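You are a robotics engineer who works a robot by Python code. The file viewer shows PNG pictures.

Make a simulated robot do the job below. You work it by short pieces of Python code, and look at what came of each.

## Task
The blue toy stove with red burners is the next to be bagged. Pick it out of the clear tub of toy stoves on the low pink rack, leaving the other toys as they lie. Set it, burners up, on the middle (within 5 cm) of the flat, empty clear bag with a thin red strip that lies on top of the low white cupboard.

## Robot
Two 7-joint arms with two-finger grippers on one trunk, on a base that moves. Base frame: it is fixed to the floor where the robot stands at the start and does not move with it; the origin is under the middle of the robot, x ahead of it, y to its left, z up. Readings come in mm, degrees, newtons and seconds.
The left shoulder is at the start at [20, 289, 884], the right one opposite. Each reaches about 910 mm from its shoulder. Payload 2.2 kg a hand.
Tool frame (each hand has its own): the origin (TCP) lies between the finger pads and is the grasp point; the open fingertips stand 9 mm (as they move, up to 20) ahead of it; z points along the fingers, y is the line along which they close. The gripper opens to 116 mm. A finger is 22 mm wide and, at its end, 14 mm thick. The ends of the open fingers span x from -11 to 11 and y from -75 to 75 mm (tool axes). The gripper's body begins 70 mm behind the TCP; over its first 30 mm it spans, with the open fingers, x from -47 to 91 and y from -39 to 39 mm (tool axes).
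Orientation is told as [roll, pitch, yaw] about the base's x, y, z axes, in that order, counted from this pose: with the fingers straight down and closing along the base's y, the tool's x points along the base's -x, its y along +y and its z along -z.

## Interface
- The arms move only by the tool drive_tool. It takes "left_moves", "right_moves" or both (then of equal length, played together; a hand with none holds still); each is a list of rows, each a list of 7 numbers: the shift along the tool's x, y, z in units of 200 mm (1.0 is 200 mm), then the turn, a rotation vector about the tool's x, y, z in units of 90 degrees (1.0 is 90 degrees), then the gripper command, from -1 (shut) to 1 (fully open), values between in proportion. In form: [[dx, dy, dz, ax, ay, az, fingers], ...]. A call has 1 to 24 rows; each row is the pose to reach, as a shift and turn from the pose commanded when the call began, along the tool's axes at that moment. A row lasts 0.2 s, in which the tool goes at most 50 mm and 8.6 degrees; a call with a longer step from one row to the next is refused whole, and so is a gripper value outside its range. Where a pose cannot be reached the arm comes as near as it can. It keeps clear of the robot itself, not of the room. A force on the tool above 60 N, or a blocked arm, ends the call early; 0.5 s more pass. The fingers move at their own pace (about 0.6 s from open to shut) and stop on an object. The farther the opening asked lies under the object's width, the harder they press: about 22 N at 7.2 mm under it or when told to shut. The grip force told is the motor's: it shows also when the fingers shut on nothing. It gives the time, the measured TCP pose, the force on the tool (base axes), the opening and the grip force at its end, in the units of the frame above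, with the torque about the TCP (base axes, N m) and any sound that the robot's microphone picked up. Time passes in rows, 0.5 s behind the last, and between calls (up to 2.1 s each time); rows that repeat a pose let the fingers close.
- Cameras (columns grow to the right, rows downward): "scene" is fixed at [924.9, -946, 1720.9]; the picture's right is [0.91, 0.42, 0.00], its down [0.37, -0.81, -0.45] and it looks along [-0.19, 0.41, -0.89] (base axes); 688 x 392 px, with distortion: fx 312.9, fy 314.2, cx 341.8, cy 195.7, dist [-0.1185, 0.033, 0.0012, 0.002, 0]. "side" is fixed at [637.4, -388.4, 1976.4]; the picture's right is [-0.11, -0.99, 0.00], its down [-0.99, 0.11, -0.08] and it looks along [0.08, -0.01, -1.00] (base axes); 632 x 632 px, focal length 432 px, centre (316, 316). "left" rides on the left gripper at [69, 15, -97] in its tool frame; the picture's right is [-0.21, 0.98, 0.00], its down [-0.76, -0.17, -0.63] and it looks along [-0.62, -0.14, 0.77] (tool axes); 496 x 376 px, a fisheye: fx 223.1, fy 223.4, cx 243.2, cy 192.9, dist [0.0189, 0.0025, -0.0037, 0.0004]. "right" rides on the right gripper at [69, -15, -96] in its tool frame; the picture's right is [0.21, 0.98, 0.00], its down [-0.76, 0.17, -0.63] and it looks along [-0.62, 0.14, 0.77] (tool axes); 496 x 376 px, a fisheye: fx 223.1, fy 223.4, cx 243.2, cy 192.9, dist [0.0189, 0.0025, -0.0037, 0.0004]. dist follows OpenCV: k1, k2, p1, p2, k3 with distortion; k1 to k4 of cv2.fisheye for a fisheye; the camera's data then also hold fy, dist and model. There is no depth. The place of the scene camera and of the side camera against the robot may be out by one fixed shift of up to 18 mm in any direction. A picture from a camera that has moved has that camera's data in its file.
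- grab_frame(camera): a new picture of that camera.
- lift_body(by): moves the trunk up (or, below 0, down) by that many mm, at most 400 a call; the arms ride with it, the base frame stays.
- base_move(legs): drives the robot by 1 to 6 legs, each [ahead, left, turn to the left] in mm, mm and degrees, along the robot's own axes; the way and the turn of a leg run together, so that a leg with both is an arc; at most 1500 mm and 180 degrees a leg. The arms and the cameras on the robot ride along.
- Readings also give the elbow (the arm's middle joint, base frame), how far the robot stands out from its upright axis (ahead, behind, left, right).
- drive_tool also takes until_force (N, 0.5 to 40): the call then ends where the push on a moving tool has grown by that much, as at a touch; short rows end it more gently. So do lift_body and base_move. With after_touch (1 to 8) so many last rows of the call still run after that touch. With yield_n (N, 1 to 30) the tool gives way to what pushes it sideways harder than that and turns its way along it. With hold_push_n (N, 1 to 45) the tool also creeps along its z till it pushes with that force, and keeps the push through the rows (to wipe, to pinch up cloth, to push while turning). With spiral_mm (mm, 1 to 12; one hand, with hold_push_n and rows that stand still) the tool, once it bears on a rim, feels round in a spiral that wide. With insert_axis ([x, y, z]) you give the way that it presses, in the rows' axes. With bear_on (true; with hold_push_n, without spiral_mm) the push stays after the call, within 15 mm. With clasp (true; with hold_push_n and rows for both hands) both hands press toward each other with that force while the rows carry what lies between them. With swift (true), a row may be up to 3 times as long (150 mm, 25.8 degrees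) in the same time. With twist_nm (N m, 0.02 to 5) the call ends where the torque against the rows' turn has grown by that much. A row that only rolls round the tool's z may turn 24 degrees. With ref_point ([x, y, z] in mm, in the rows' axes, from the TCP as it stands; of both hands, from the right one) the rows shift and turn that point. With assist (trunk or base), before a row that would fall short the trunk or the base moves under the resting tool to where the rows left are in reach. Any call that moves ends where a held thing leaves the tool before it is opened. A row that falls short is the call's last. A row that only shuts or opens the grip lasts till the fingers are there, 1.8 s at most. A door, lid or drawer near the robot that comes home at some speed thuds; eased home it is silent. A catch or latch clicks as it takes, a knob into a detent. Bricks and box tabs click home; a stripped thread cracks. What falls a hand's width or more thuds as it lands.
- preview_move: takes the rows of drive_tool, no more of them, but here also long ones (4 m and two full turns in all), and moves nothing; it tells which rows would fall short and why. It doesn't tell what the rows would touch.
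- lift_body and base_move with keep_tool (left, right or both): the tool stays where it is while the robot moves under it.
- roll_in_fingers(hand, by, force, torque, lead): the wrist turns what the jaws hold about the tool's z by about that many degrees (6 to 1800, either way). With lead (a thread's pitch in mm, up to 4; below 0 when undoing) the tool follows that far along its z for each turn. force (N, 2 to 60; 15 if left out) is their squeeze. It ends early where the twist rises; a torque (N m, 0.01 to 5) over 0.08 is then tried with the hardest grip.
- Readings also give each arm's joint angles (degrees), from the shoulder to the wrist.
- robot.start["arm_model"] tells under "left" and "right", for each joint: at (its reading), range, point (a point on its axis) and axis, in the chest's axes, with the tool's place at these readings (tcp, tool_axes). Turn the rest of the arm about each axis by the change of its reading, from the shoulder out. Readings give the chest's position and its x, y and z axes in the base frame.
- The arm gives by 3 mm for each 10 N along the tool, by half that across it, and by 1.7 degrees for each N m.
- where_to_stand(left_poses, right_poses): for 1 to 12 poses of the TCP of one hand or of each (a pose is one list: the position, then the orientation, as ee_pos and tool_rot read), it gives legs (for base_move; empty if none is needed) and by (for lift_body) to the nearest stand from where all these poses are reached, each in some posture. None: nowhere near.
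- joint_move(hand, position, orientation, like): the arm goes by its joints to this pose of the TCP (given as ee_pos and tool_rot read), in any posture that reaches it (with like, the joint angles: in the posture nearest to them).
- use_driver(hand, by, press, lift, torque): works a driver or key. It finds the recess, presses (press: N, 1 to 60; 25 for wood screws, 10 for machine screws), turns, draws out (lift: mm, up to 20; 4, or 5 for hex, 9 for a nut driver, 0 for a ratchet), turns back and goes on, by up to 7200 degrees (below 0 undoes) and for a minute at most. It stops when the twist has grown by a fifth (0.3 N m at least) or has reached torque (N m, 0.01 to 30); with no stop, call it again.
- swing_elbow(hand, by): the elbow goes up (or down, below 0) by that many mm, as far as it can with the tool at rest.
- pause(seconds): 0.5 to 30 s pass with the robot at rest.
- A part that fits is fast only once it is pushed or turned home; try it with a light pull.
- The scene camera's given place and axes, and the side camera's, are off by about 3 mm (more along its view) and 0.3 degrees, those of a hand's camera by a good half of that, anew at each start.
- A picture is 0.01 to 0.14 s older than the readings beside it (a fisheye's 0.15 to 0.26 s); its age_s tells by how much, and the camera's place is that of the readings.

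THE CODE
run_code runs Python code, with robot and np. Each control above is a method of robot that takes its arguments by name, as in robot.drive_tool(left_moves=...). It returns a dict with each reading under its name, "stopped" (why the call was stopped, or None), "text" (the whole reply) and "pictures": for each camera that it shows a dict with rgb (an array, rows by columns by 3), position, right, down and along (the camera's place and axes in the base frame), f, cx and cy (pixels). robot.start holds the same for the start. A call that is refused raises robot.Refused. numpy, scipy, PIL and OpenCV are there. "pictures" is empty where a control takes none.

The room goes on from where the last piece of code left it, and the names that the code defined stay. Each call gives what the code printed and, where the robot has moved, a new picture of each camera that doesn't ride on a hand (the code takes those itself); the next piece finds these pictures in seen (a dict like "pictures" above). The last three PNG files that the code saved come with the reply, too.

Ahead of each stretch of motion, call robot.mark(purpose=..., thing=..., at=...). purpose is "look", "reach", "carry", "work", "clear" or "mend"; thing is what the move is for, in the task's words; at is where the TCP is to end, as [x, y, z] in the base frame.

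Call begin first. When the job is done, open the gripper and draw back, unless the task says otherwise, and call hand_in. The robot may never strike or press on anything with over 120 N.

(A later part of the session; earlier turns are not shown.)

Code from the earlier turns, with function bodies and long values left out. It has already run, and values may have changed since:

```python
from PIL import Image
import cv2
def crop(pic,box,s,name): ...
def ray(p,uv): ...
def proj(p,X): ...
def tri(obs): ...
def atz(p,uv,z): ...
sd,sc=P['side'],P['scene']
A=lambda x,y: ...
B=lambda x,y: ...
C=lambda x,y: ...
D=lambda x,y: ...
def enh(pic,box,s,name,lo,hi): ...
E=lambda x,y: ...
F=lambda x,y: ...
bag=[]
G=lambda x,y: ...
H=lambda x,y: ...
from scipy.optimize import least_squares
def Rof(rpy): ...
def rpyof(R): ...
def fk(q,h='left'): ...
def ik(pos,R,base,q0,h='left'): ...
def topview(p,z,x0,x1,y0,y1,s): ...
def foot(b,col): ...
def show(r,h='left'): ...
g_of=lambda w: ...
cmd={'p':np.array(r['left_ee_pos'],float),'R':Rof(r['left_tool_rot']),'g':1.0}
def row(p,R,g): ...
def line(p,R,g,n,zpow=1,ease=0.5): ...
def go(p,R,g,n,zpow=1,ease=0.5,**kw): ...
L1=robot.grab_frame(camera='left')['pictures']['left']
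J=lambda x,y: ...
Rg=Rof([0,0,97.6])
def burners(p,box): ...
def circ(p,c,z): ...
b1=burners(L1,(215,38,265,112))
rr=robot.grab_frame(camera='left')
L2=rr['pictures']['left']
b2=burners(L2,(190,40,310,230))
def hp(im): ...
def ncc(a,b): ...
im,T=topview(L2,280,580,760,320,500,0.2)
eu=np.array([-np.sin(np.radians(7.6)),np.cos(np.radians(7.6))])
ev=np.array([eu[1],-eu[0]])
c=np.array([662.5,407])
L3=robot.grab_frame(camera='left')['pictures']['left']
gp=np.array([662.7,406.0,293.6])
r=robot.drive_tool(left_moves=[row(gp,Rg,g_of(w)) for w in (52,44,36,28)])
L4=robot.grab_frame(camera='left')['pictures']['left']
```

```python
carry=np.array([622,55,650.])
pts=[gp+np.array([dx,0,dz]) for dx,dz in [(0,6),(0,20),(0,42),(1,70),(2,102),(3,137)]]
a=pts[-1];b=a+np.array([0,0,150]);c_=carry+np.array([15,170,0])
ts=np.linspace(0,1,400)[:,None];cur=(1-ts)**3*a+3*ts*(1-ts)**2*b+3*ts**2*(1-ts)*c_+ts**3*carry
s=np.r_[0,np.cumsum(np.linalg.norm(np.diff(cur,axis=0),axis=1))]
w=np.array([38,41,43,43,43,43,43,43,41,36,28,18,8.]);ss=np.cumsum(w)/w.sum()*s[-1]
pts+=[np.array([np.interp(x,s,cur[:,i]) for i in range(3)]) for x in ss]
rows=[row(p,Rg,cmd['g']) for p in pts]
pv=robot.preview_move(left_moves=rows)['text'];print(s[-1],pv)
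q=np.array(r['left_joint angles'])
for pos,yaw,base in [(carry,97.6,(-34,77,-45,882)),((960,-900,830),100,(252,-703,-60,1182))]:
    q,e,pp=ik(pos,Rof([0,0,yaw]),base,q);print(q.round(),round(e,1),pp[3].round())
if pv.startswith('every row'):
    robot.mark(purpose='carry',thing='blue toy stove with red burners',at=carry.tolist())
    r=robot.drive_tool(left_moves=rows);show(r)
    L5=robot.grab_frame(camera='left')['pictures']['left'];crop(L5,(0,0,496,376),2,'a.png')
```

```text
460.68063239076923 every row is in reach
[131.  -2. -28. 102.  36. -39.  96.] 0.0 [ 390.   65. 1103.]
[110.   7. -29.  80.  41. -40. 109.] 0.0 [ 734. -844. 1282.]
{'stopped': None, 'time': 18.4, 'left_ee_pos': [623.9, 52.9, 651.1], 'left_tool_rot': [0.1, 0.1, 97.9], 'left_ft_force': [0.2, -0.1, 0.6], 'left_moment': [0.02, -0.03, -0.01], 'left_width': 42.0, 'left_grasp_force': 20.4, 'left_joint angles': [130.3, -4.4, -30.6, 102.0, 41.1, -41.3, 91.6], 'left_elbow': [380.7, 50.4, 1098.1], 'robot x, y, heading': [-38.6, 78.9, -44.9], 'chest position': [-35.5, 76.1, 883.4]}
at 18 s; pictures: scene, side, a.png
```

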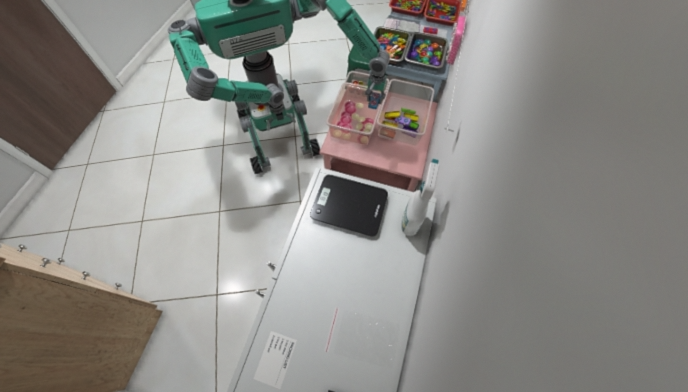

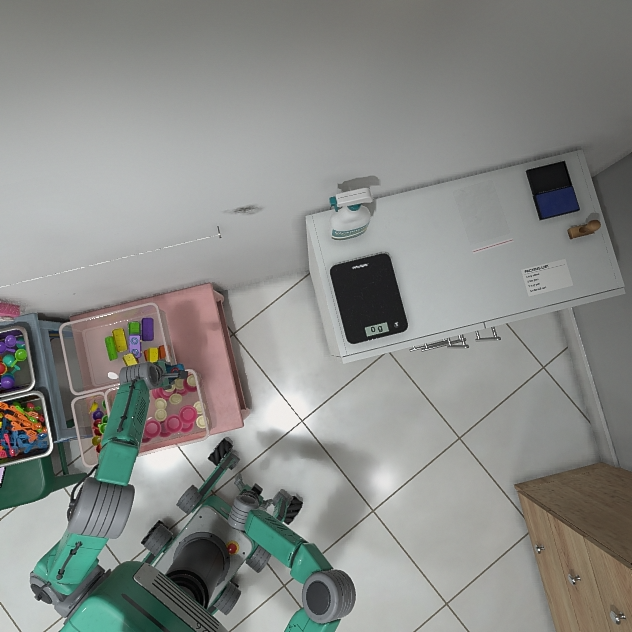

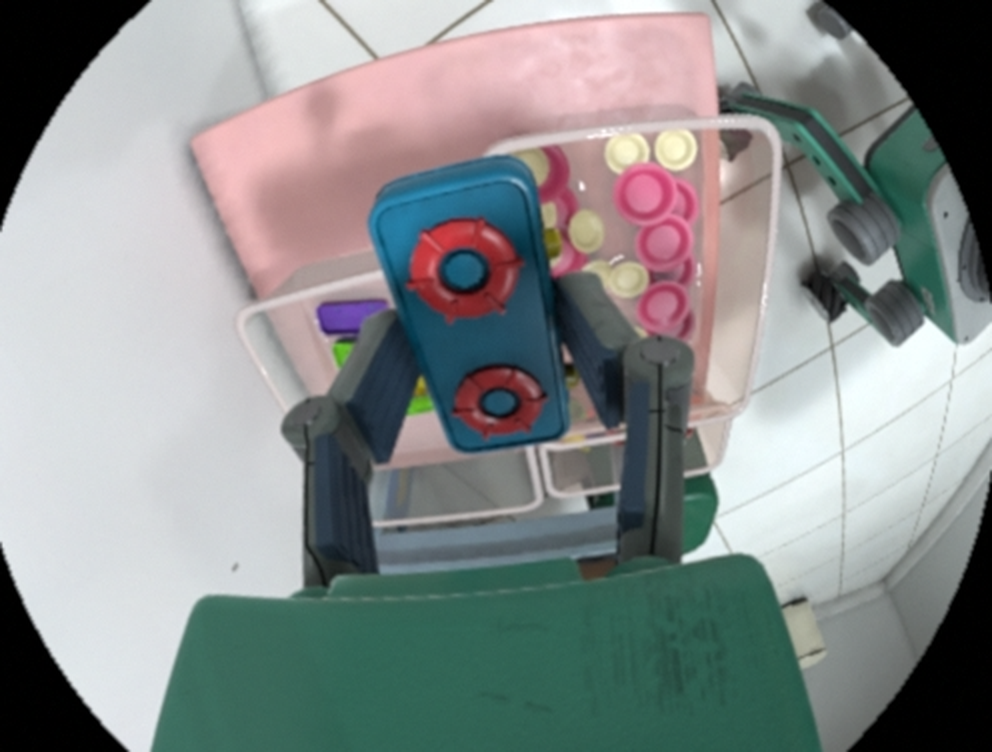

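```python
def R2(a): a=np.radians(a);return np.array([[np.cos(a),-np.sin(a)],[np.sin(a),np.cos(a)]])
def V(a):
    t=np.radians(a)
    return np.eye(2) if abs(t)<1e-6 else np.array([[np.sin(t),np.cos(t)-1],[1-np.cos(t),np.sin(t)]])/t
b0=np.array(r['robot x, y, heading'])
way=[b0,np.array([5,-200,-47.]),np.array([245,-712,-60.])]
legs=[[*np.linalg.solve(V(b[2]-a[2]),R2(a[2]).T@(b[:2]-a[:2])).round(1).tolist(),float(round(b[2]-a[2],1))] for a,b in zip(way,way[1:])]
print(legs)
loc=lambda p:R2(b0[2]).T@(np.array(p[:2])-b0[:2])
for a,l in zip(way,legs):
    for t in np.linspace(0,1,6):
        th=a[2]+l[2]*t;p=a[:2]+R2(a[2])@V(l[2]*t)@(np.array(l[:2])*t)
        W=lambda v:(p+R2(th)@np.array(v)).round()
        print(p.round(),'FL',W((274,225)),'RL',W((-274,225)),'hand',W(loc(r['left_ee_pos'])),'rhand',W(loc(r['right_ee_pos'])),'relbow',W(loc(r['right_elbow'])),'rackcorner',(R2(th).T@(np.array([382,-92])-p)).round())
print('bottle front',atz(sd,(345,239),830),atz(sd,(364,232),830),'handles',tri([(sd,(466,341)),(sc,(270,265))]),'scale',tri([(sd,(396,326)),(sc,D(352,243))]))
print('wood top corner',atz(sc,(7,258),850),atz(sc,(7,258),750))
crop(seen['side'],(150,350,210,410),12,'a.png');crop(seen['scene'],(345,65,405,125),12,'b.png')
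```

```text
[[230.8, -162.6, -2.1], [555.5, -111.9, -13.0]]
[-39.  79.] FL [314.  45.] RL [-74. 432.] hand [624.  53.] rhand [ 205. -142.] relbow [  62. -365.] rackcorner [419. 176.]
[-29.  23.] FL [324. -13.] RL [-62. 376.] hand [633.  -8.] rhand [ 213. -200.] relbow [  68. -422.] rackcorner [371. 211.]
[-20. -32.] FL [332. -72.] RL [-50. 321.] hand [642. -68.] rhand [ 220. -257.] relbow [  74. -478.] rackcorner [323. 246.]
[-11. -88.] FL [ 341. -130.] RL [-39. 265.] hand [ 651. -129.] rhand [ 227. -315.] relbow [  79. -535.] rackcorner [275. 281.]
[  -3. -144.] FL [ 349. -188.] RL [-28. 210.] hand [ 659. -190.] rhand [ 234. -372.] relbow [  85. -591.] rackcorner [227. 315.]
[   5. -200.] FL [ 356. -247.] RL [-17. 154.] hand [ 666. -250.] rhand [ 240. -430.] relbow [  89. -648.] rackcorner [178. 349.]
[   5. -200.] FL [ 356. -247.] RL [-17. 154.] hand [ 666. -250.] rhand [ 240. -430.] relbow [  89. -648.] rackcorner [178. 349.]
[  62. -298.] FL [ 411. -361.] RL [56. 57.] hand [ 720. -378.] rhand [ 287. -538.] relbow [ 126. -749.] rackcorner [ 51. 377.]
[ 115. -398.] FL [ 461. -477.] RL [125. -44.] hand [ 769. -508.] rhand [ 328. -649.] relbow [ 158. -852.] rackcorner [-78. 399.]
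[ 163. -501.] FL [ 505. -595.] RL [ 189. -147.] hand [ 811. -640.] rhand [ 365. -761.] relbow [ 186. -956.] rackcorner [-208.  415.]
[ 206. -605.] FL [ 544. -715.] RL [ 248. -253.] hand [ 848. -774.] rhand [ 396. -874.] relbow [  208. -1061.] rackcorner [-338.  425.]
[ 245. -712.] FL [ 577. -837.] RL [ 303. -362.] hand [ 878. -910.] rhand [ 423. -989.] relbow [  226. -1167.] rackcorner [-468.  429.]
bottle front [ 931.1 -501.   830. ] [ 944.4 -554.4  830. ] handles (array([ 618.2, -815.5,  750.7]), [2.4, 2.4]) scale (array([ 684.2, -609.4,  815. ]), [1.9, 1.9])
wood top corner [ -128.4 -1181.5   850. ] [ -249.3 -1208.5   750. ]
at 18 s; pictures: a.png, b.png
```

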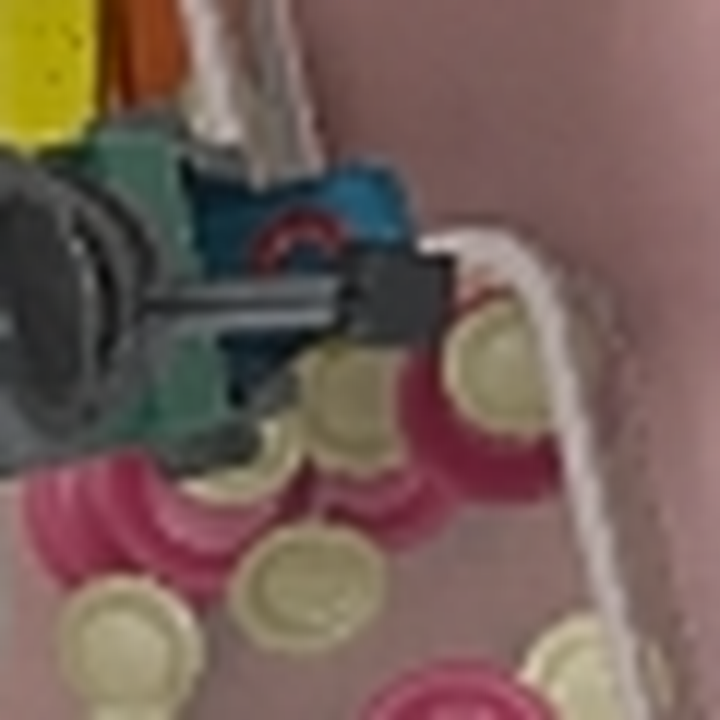

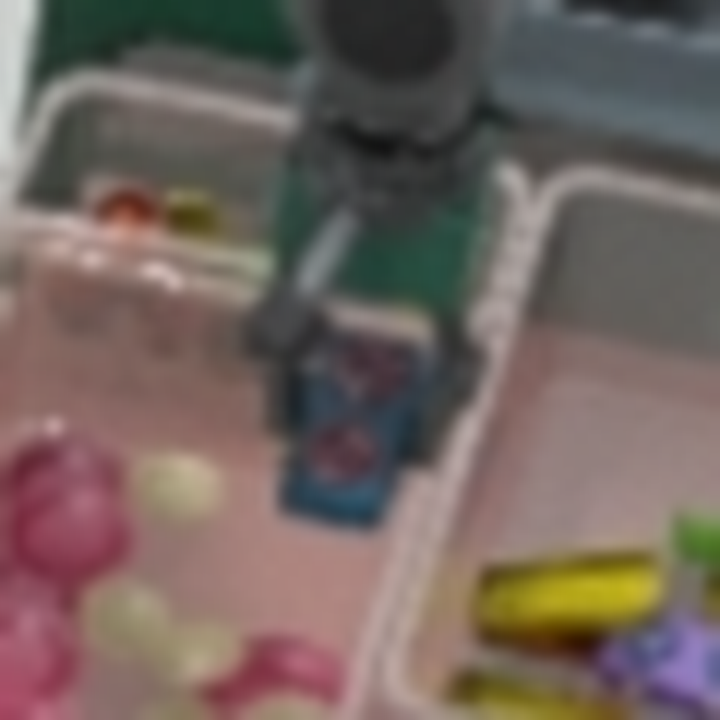

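```python
robot.mark(purpose='carry',thing='blue toy stove with red burners',at=[878,-910,950])
r=robot.lift_body(by=300);show(r)
if r['stopped'] is None and r['left_ee_pos'][2]>930:
    print(r['stands out'])
    r=robot.base_move(legs=legs);print(r['text'])
L6=robot.grab_frame(camera='left')['pictures']['left'];crop(L6,(0,0,496,376),2.5,'a.png')
```

```text
{'stopped': None, 'time': 22.6, 'left_ee_pos': [624.2, 53.4, 950.3], 'left_tool_rot': [0.1, 0.1, 97.9], 'left_ft_force': [0.5, 1.1, 0.0], 'left_moment': [0.02, 0.02, 0.01], 'left_width': 42.0, 'left_grasp_force': 20.0, 'left_joint angles': [130.2, -4.6, -30.9, 102.2, 41.8, -41.3, 91.0], 'left_elbow': [378.6, 49.3, 1397.8], 'robot x, y, heading': [-38.6, 78.9, -44.9], 'chest position': [-32.4, 73.5, 1182.8]}
[556.0, 303.0, 512.0, 352.0]
time: 27.8
left_ee_pos: [878.4, -908.2, 950.0]
left_tool_rot: [0.1, -0.2, 82.6]
left_ft_force: [0.2, -0.5, -0.4]
left_moment: [-0.01, 0.02, 0.0]
left_width: 42.0
left_grasp_force: 20.5
left_joint angles: [130.2, -4.9, -31.0, 102.3, 41.6, -41.4, 91.2]
left_elbow: [638.9, -849.3, 1398.9]
right_ee_pos: [424.0, -987.5, 777.8]
right_tool_rot: [-0.2, 0.2, -60.0]
right_ft_force: [0.1, -1.6, -0.2]
right_moment: [0.06, 0.02, -0.04]
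right_width: 114.4
right_grasp_force: 0.1
right_joint angles: [95.1, -3.5, 52.2, 105.7, 83.9, 52.1, -70.4]
right_elbow: [227.7, -1162.9, 1198.5]
trunk travel left (down, up): [-327.0, 163.0]
robot x, y, heading: [246.3, -710.1, -60.1]
stands out: [556.0, 298.0, 511.0, 352.0]
chest position: [248.2, -715.1, 1184.0]
chest axes: [[0.4987, -0.8668, -0.0047], [0.8668, 0.4987, -0.0019], [0.004, -0.0031, 1.0]]
at 28 s; pictures: scene, side, a.png
```

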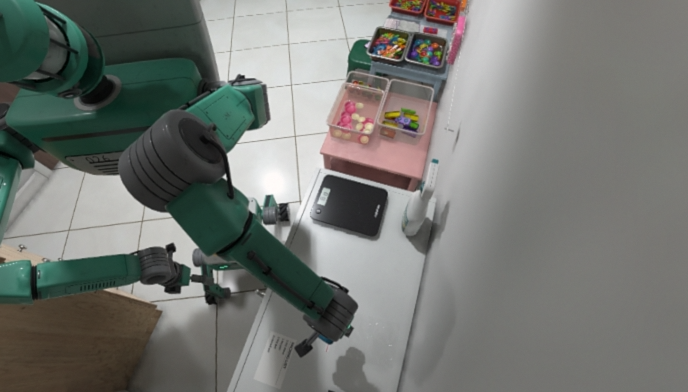

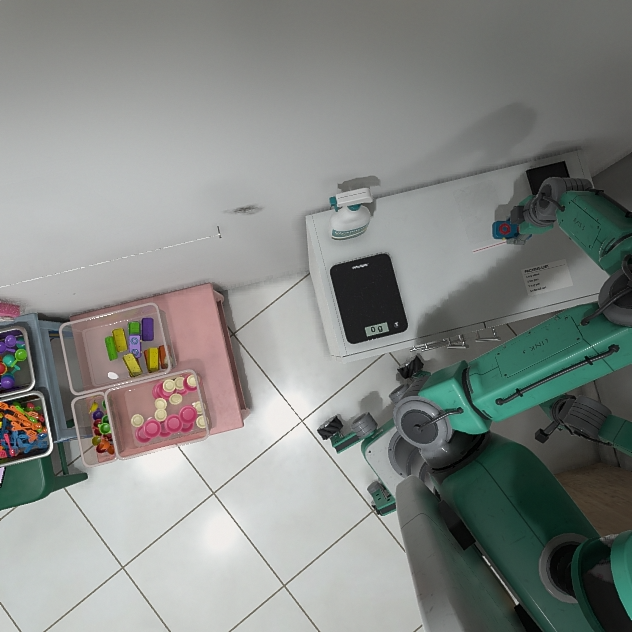

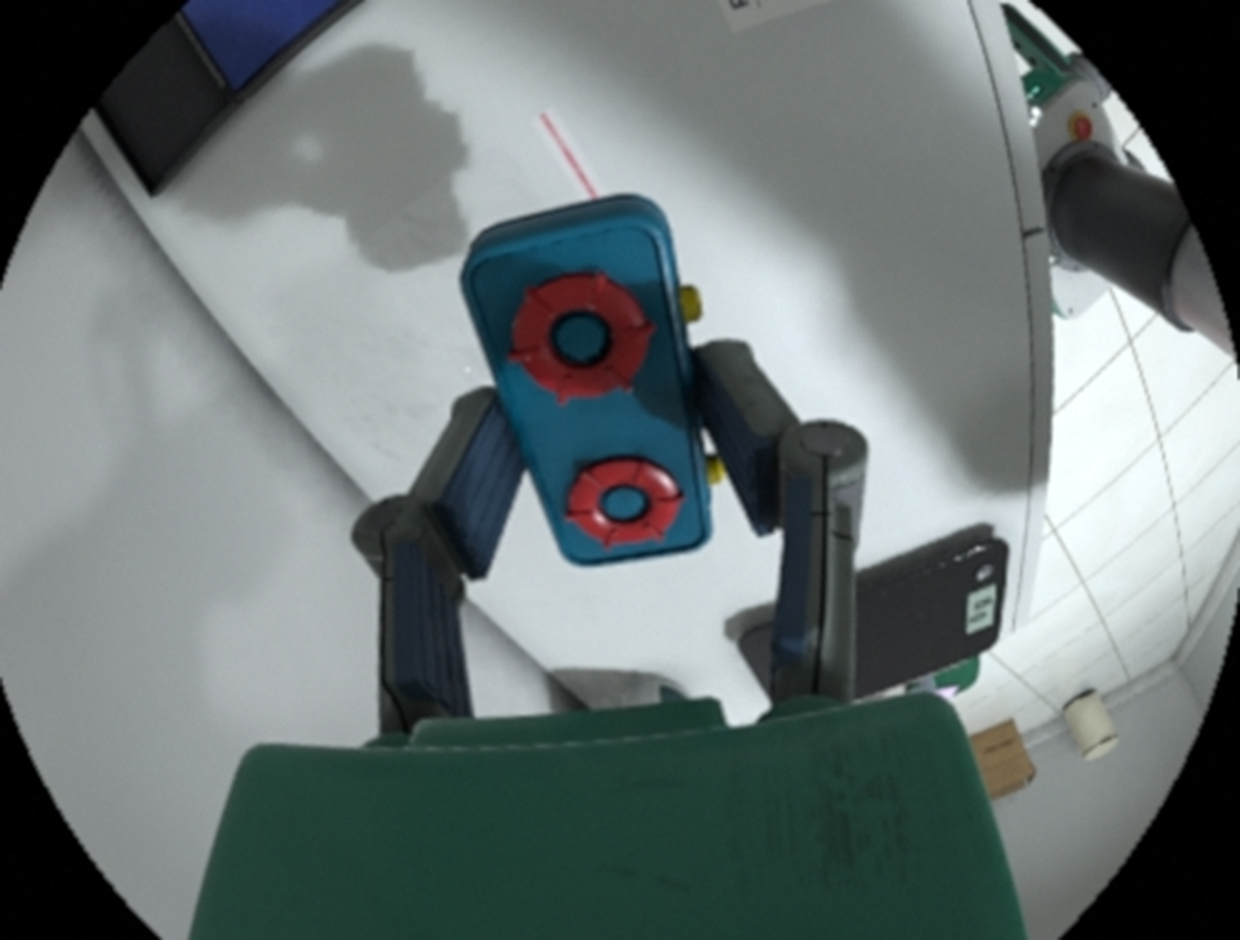

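```python
lm=[(np.array([885.6,-966.2,800]),J(543,115)),(np.array([800.1,-973.3,800]),J(733,33)),(atz(sd,C(321,962),800),J(1023,234)),(np.array([684.2,-609.4,815]),J(986,573)),(atz(sd,C(531,204),803),J(153,195))]
s=least_squares(lambda t:np.concatenate([proj(L6,X+t)[0]-u for X,u in lm]),np.zeros(3));print(s.x.round(1),s.fun.round(1))
sh=s.x
mid_body=np.mean(bag,0);mid_all=np.mean([bag[0],bag[1],[864.9,-849.7,800],[885.6,-966.2,800]],0)
print(mid_body+sh,mid_all+sh)
print('wall',atz(L6,J(250,365),800+sh[2]),atz(L6,J(170,258),800+sh[2]))
cmd.update(p=np.array(r['left_ee_pos'],float),R=Rof(r['left_tool_rot']))
Rp=Rof([0,0,99.5])
tgt=(mid_body+mid_all)/2+sh
tcp=tgt-Rp[:,0]*4.5
print(tgt,tcp)
print(robot.preview_move(left_moves=[row([tcp[0],tcp[1],tgt[2]+z],Rp,cmd['g']) for z in (45,10)])['text'])
```

```text
[ -3.2 -13.4  -0.7] [-1.7 -0.9 -0.2  0.7  1.7  2.  -0.8 -1.   1.  -1.2]
[ 970.88466928 -902.80447777  799.00295803] [ 960.15966928 -904.82947777  799.85295803]
wall [1080.8 -933.1  799.3] [ 1089.  -1010.    799.3]
[ 965.52216928 -903.81697777  799.42795803] [ 964.77945505 -899.37869256  799.42795803]
every row is in reach
at 28 s; pictures: scene, side
```

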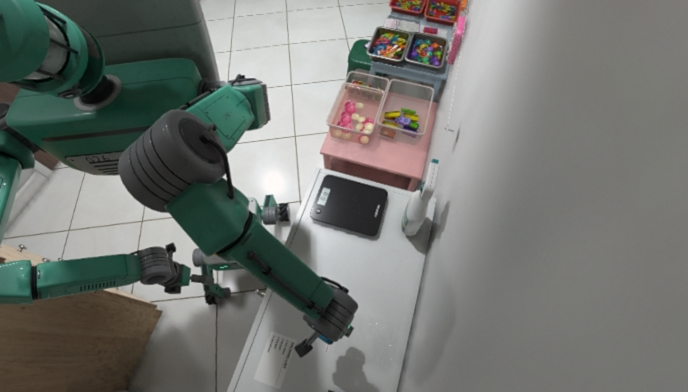

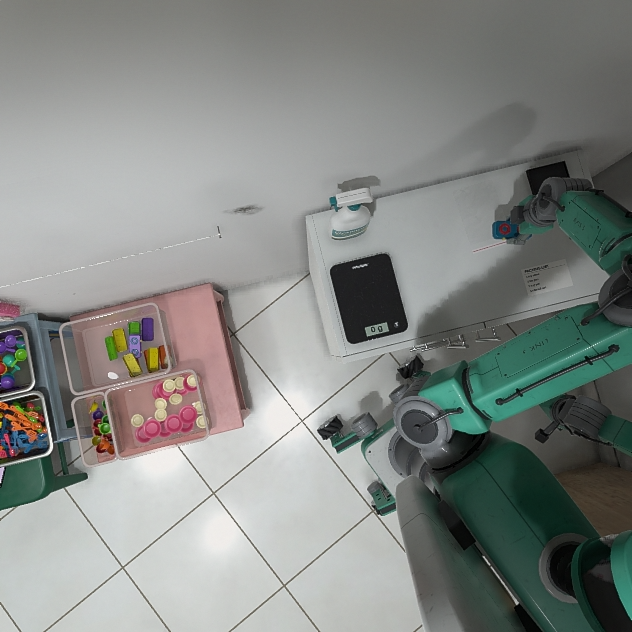

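```python
robot.mark(purpose='carry',thing='blue toy stove with red burners',at=[964.8,-899.4,822])
r=go([964.8,-899.4,843],Rp,cmd['g'],7,zpow=1.5,ease=0.6)
if r['stopped'] is None:
    r=go([964.8,-899.4,811],Rp,cmd['g'],12,ease=0,until_force=3)
L7=robot.grab_frame(camera='left')['pictures']['left'];crop(L7,(0,0,496,376),2.5,'a.png')
S=robot.grab_frame(camera='side')['pictures']['side'];crop(S,(430,150,560,280),7,'b.png')
```

```text
{'stopped': None, 'time': 29.6, 'left_ee_pos': [964.2, -898.7, 843.6], 'left_tool_rot': [-0.3, -0.1, 99.7], 'left_ft_force': [-0.5, -0.1, -0.3], 'left_moment': [-0.02, -0.02, 0.0], 'left_width': 42.0, 'left_grasp_force': 20.1, 'left_joint angles': [111.6, 5.4, -33.3, 83.3, 46.5, -41.1, 103.2], 'left_elbow': [719.3, -862.0, 1295.1], 'robot x, y, heading': [246.2, -710.2, -60.1], 'chest position': [249.5, -715.1, 1183.7]}
{'stopped': "stopped in row 10 (left hand): the force on the tool changed by as much as was asked; the commanded pose now lies on the row's line, as far along as the tool got", 'time': 32.1, 'left_ee_pos': [964.1, -898.6, 821.3], 'left_tool_rot': [-0.3, 0.0, 99.6], 'left_ft_force': [0.8, -0.8, 1.2], 'left_moment': [-0.02, 0.01, 0.01], 'left_width': 42.0, 'left_grasp_force': 19.9, 'left_joint angles': [109.1, 6.3, -32.1, 81.8, 47.0, -39.7, 103.0], 'left_elbow': [726.9, -860.2, 1276.7], 'robot x, y, heading': [246.2, -710.1, -60.1], 'chest position': [249.1, -715.0, 1183.7]}
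at 32 s; pictures: scene, side, a.png, b.png
```

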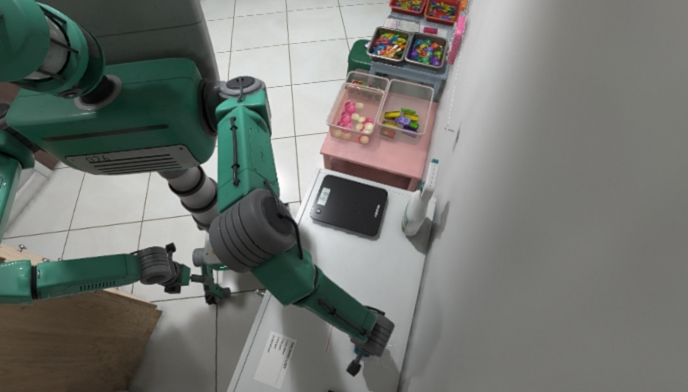

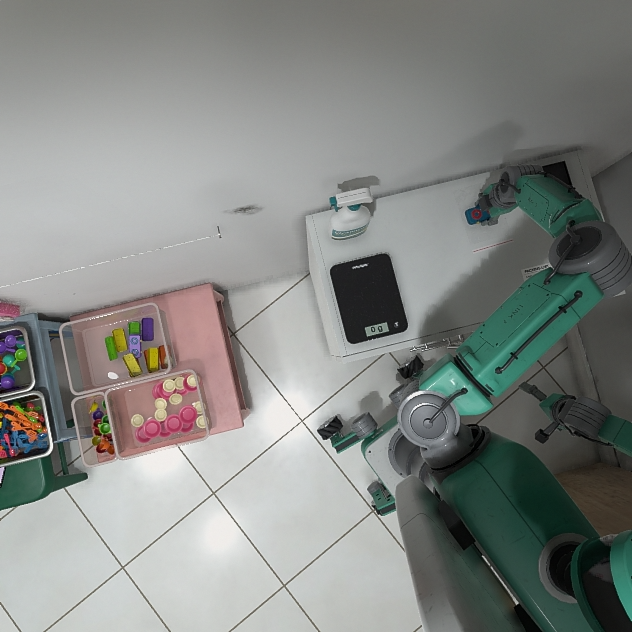

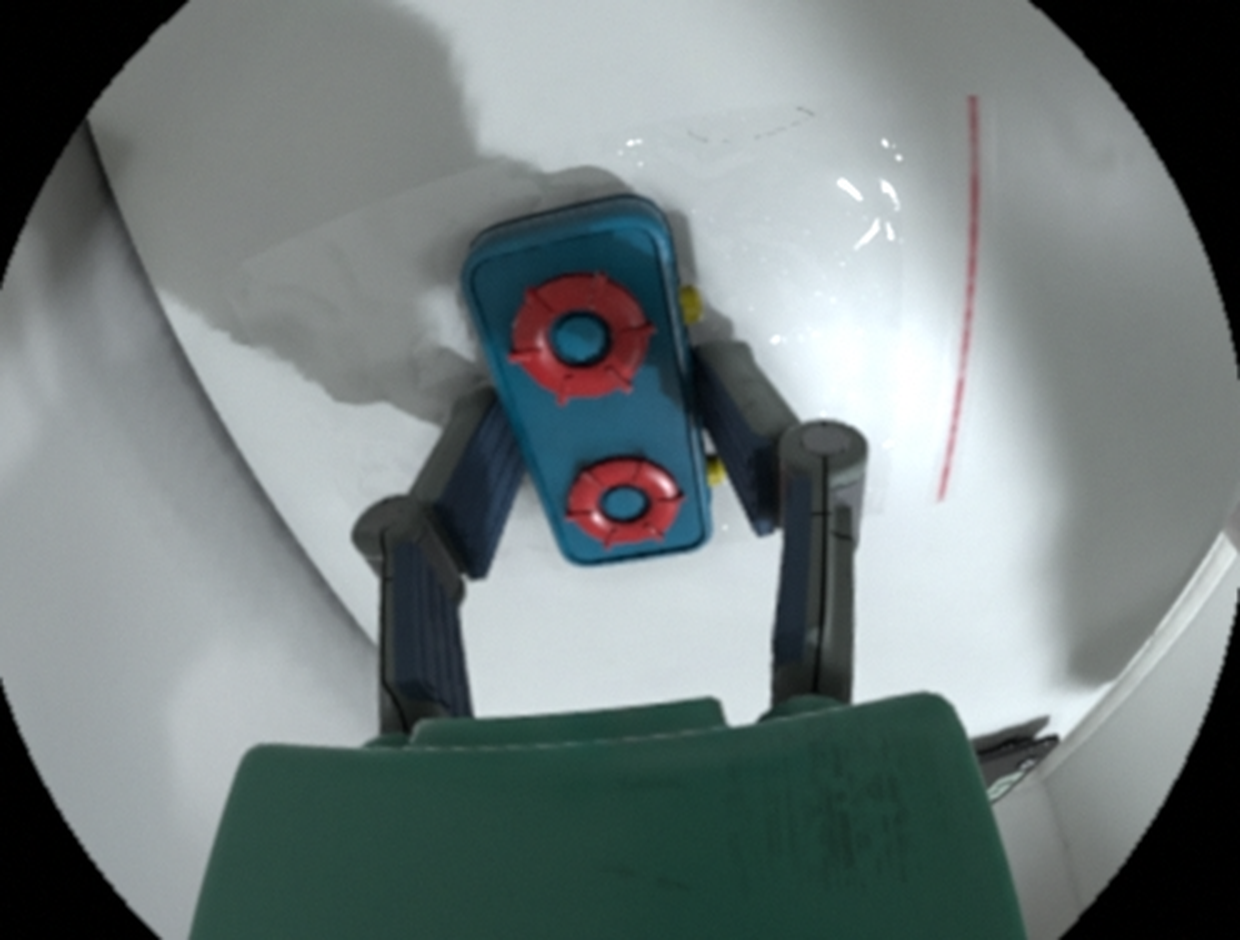

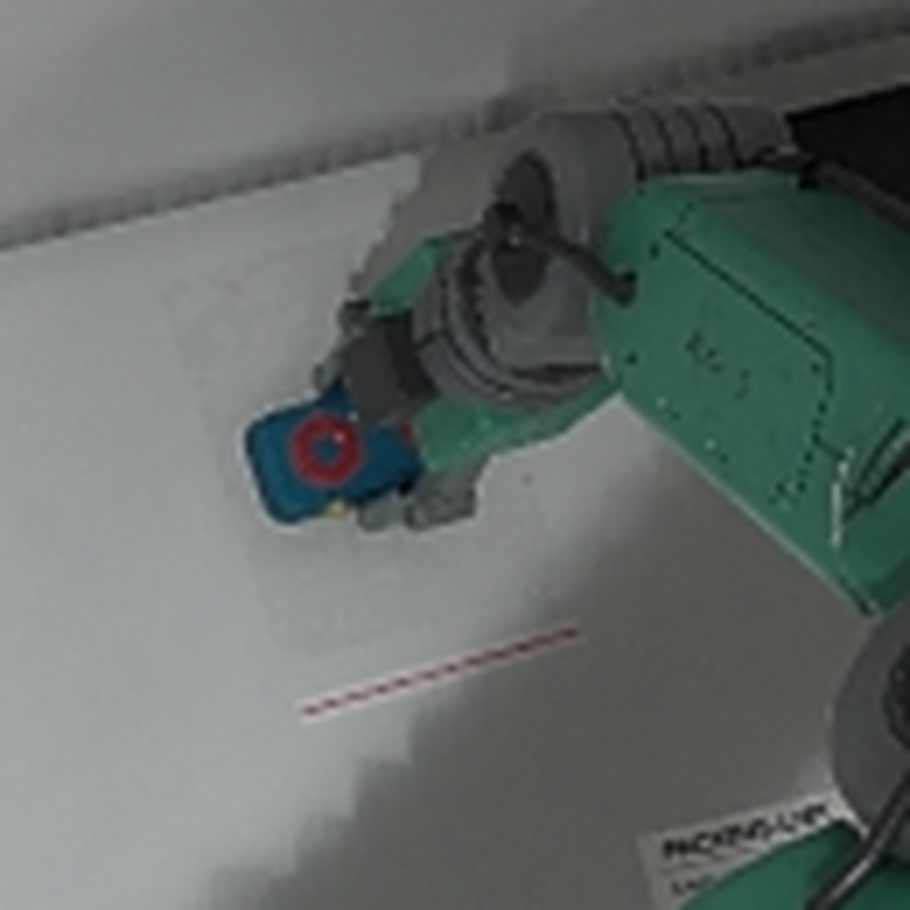

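```python
a_,b_=atz(L7,J(973,96),800),atz(L7,J(941,501),800);print(a_,b_,np.linalg.norm(a_-b_))
assert 112<np.linalg.norm(a_-b_)<126
p0=cmd['p'].copy();Rc=cmd['R']
seq=[(0,0,47),(0,0,58),(0,0,68),(0,3,76),(0,16,84),(-2,42,92),(-12,74,102),(-34,104,112),(-66,126,116),(-98,138,116),(-116,142,116)]
rows=[row(p0+[dx,0,dz],Rc,g_of(w)) for dx,dz,w in seq]
robot.mark(purpose='clear',thing='blue toy stove with red burners',at=(p0+[-116,0,142]).tolist())
r=robot.drive_tool(left_moves=rows);print(r['text'])
L8=robot.grab_frame(camera='left')['pictures']['left'];crop(L8,(0,0,496,376),2.5,'a.png')
S=robot.grab_frame(camera='side')['pictures']['side'];crop(S,(430,150,560,280),7,'b.png')
cmpim=np.hstack([sd['rgb'][290:480,50:220],S['rgb'][290:480,50:220]]);crop(cmpim,(0,0,340,190),4.5,'c.png')
```

```text
[ 881.5 -976.6  800. ] [ 860.4 -861.5  800. ] 117.01803279836834
time: 35.1
left_ee_pos: [848.3, -899.1, 963.8]
left_tool_rot: [0.1, 0.1, 99.6]
left_ft_force: [0.7, 0.6, -0.6]
left_moment: [0.02, -0.01, 0.0]
left_width: 114.3
left_grasp_force: 0.1
left_joint angles: [133.1, -9.3, -31.7, 108.4, 46.3, -41.4, 104.7]
left_elbow: [609.6, -850.5, 1412.6]
right_ee_pos: [423.7, -987.3, 777.9]
right_tool_rot: [-0.2, 0.2, -60.0]
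right_ft_force: [0.6, -0.4, -0.1]
right_moment: [-0.03, 0.0, 0.0]
right_width: 114.4
right_grasp_force: 0.1
right_joint angles: [95.1, -3.5, 52.2, 105.7, 84.0, 52.1, -70.5]
right_elbow: [227.3, -1162.1, 1194.4]
left joints allow a turn about the tool's z of: [360.0, -70.0]
trunk travel left (down, up): [-327.0, 163.0]
robot x, y, heading: [246.2, -710.1, -60.1]
stands out: [551.0, 298.0, 505.0, 352.0]
chest position: [248.3, -716.2, 1184.2]
chest axes: [[0.4988, -0.8667, -0.0043], [0.8667, 0.4988, -0.0016], [0.0035, -0.0029, 1.0]]
at 35 s; pictures: scene, side, a.png, b.png, c.png
```

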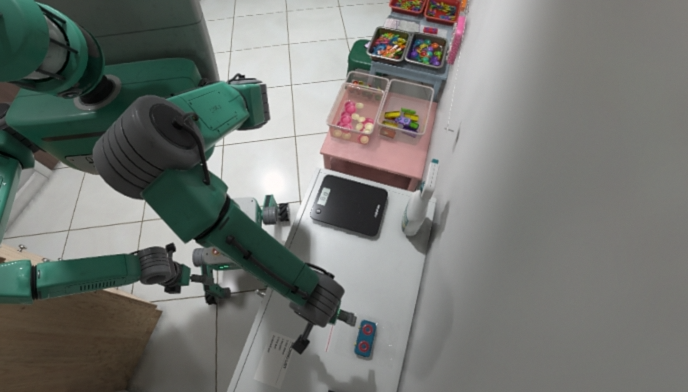

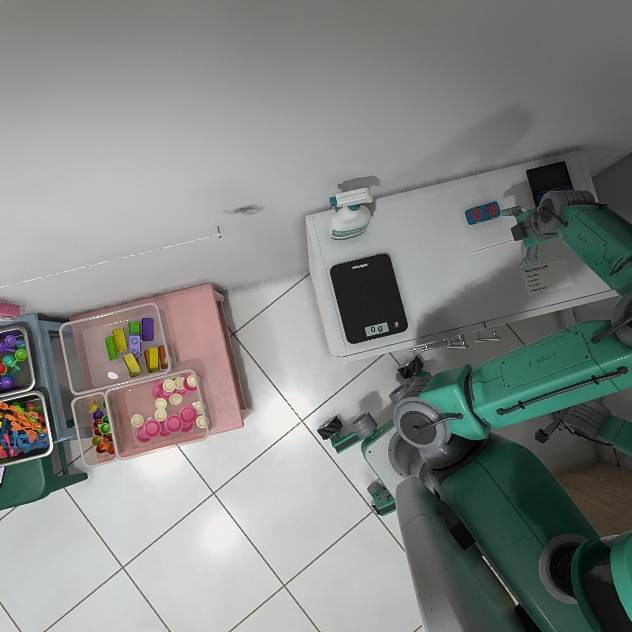

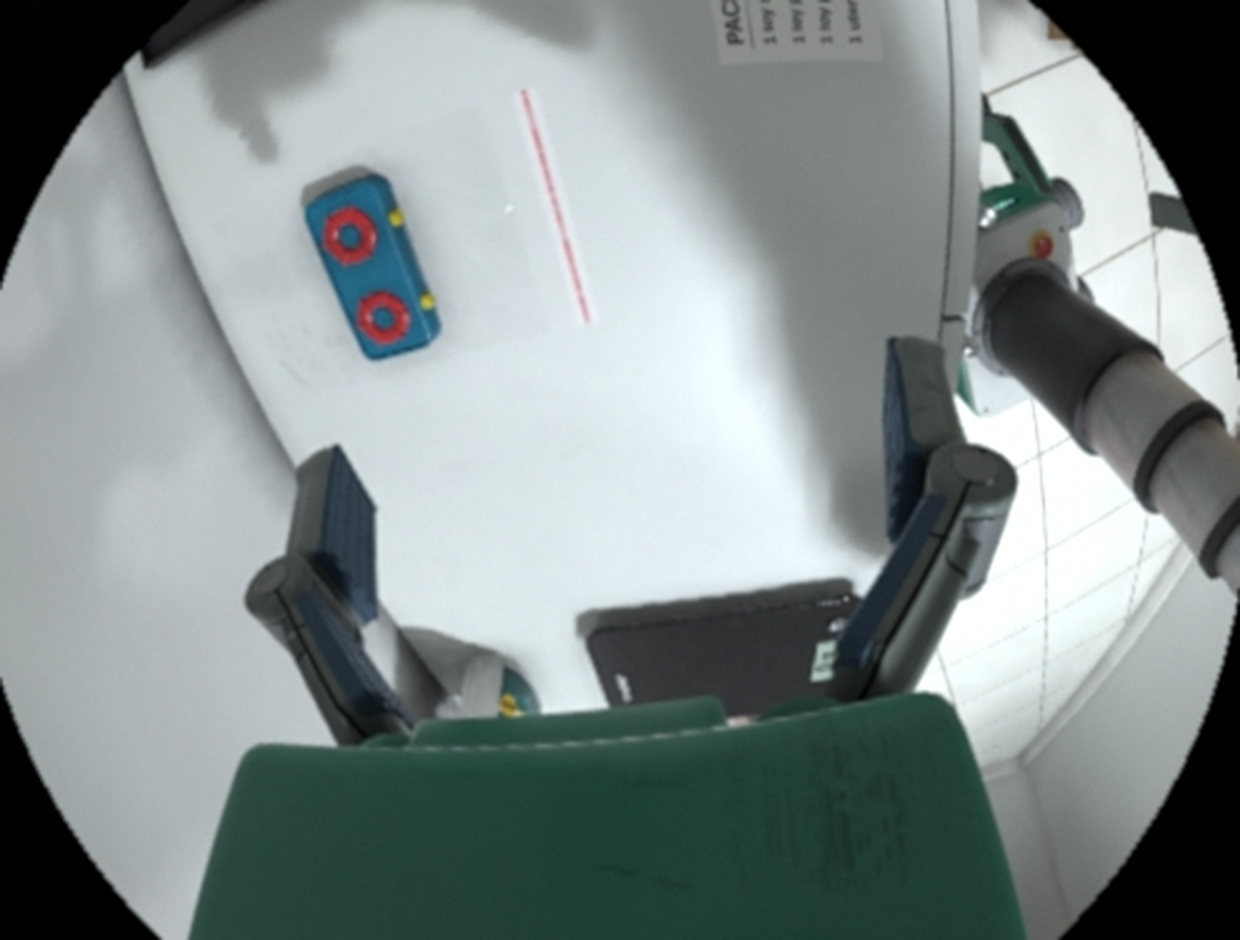

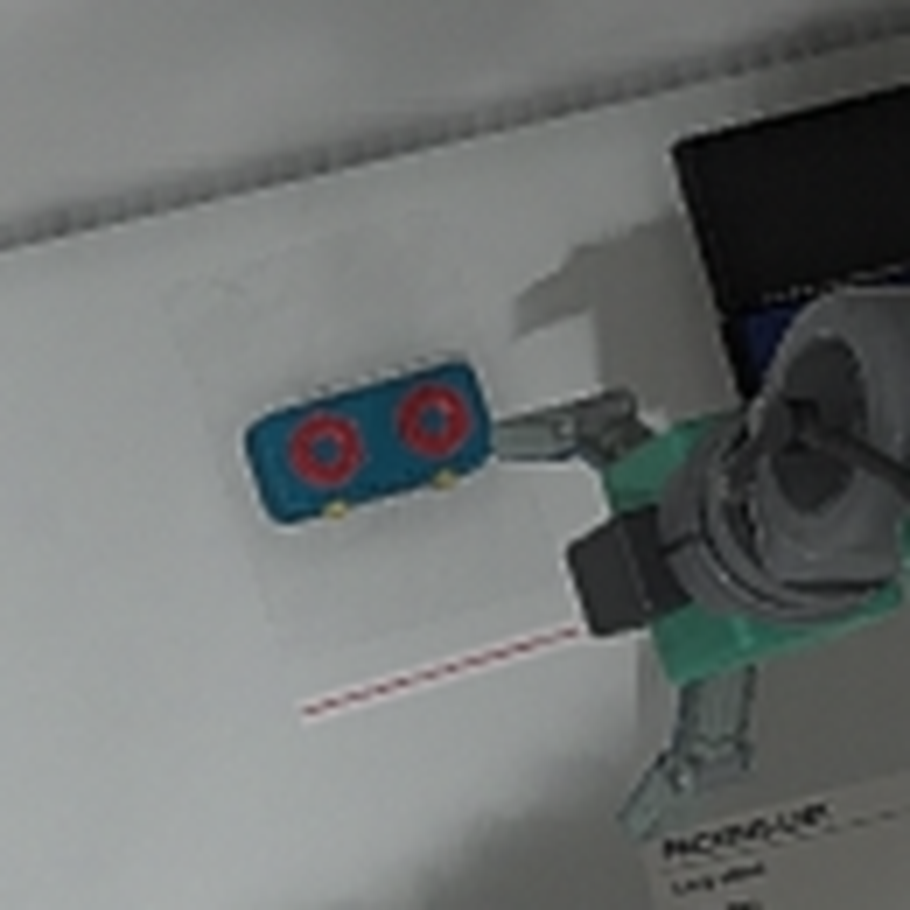

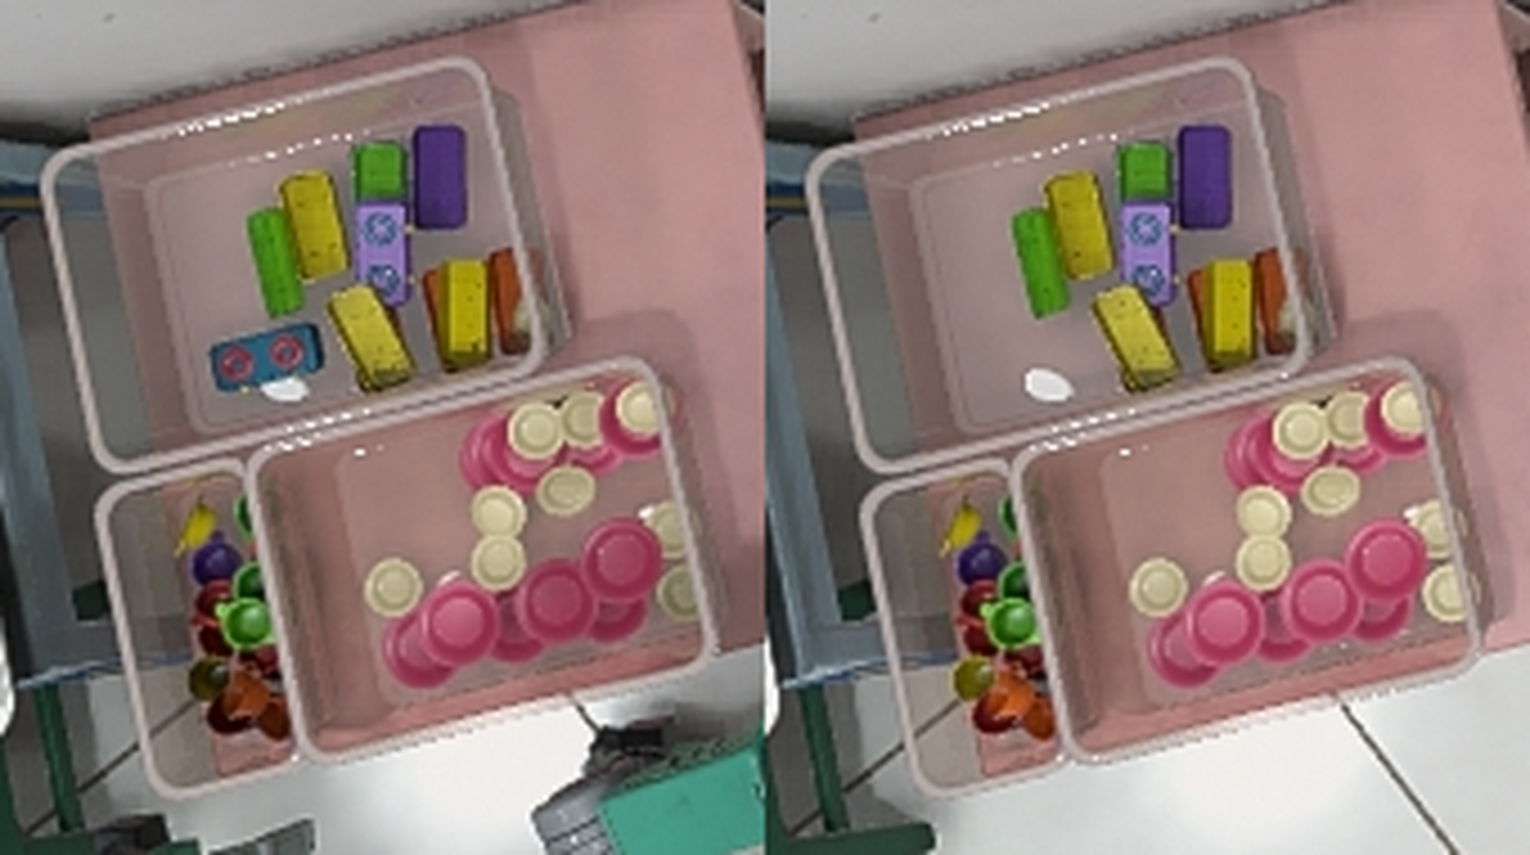

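```python
K_=lambda x,y:(430+x/7-.5,150+y/7-.5)
m=(atz(S,K_(326,449),819)+atz(S,K_(433,420),819))/2
print(m,np.linalg.norm((m-mid_body)[:2]),np.linalg.norm((m-mid_all)[:2]),'strip L now',atz(S,K_(302,712),800))
```

```text
[ 966.65 -889.2   819.  ] 7.478385520953059 3.952847075210474 strip L now [ 864.4 -850.6  800. ]
at 35 s; pictures: none, as the robot has not moved
```

Request:
hand_in()

```text
Handed in.
```

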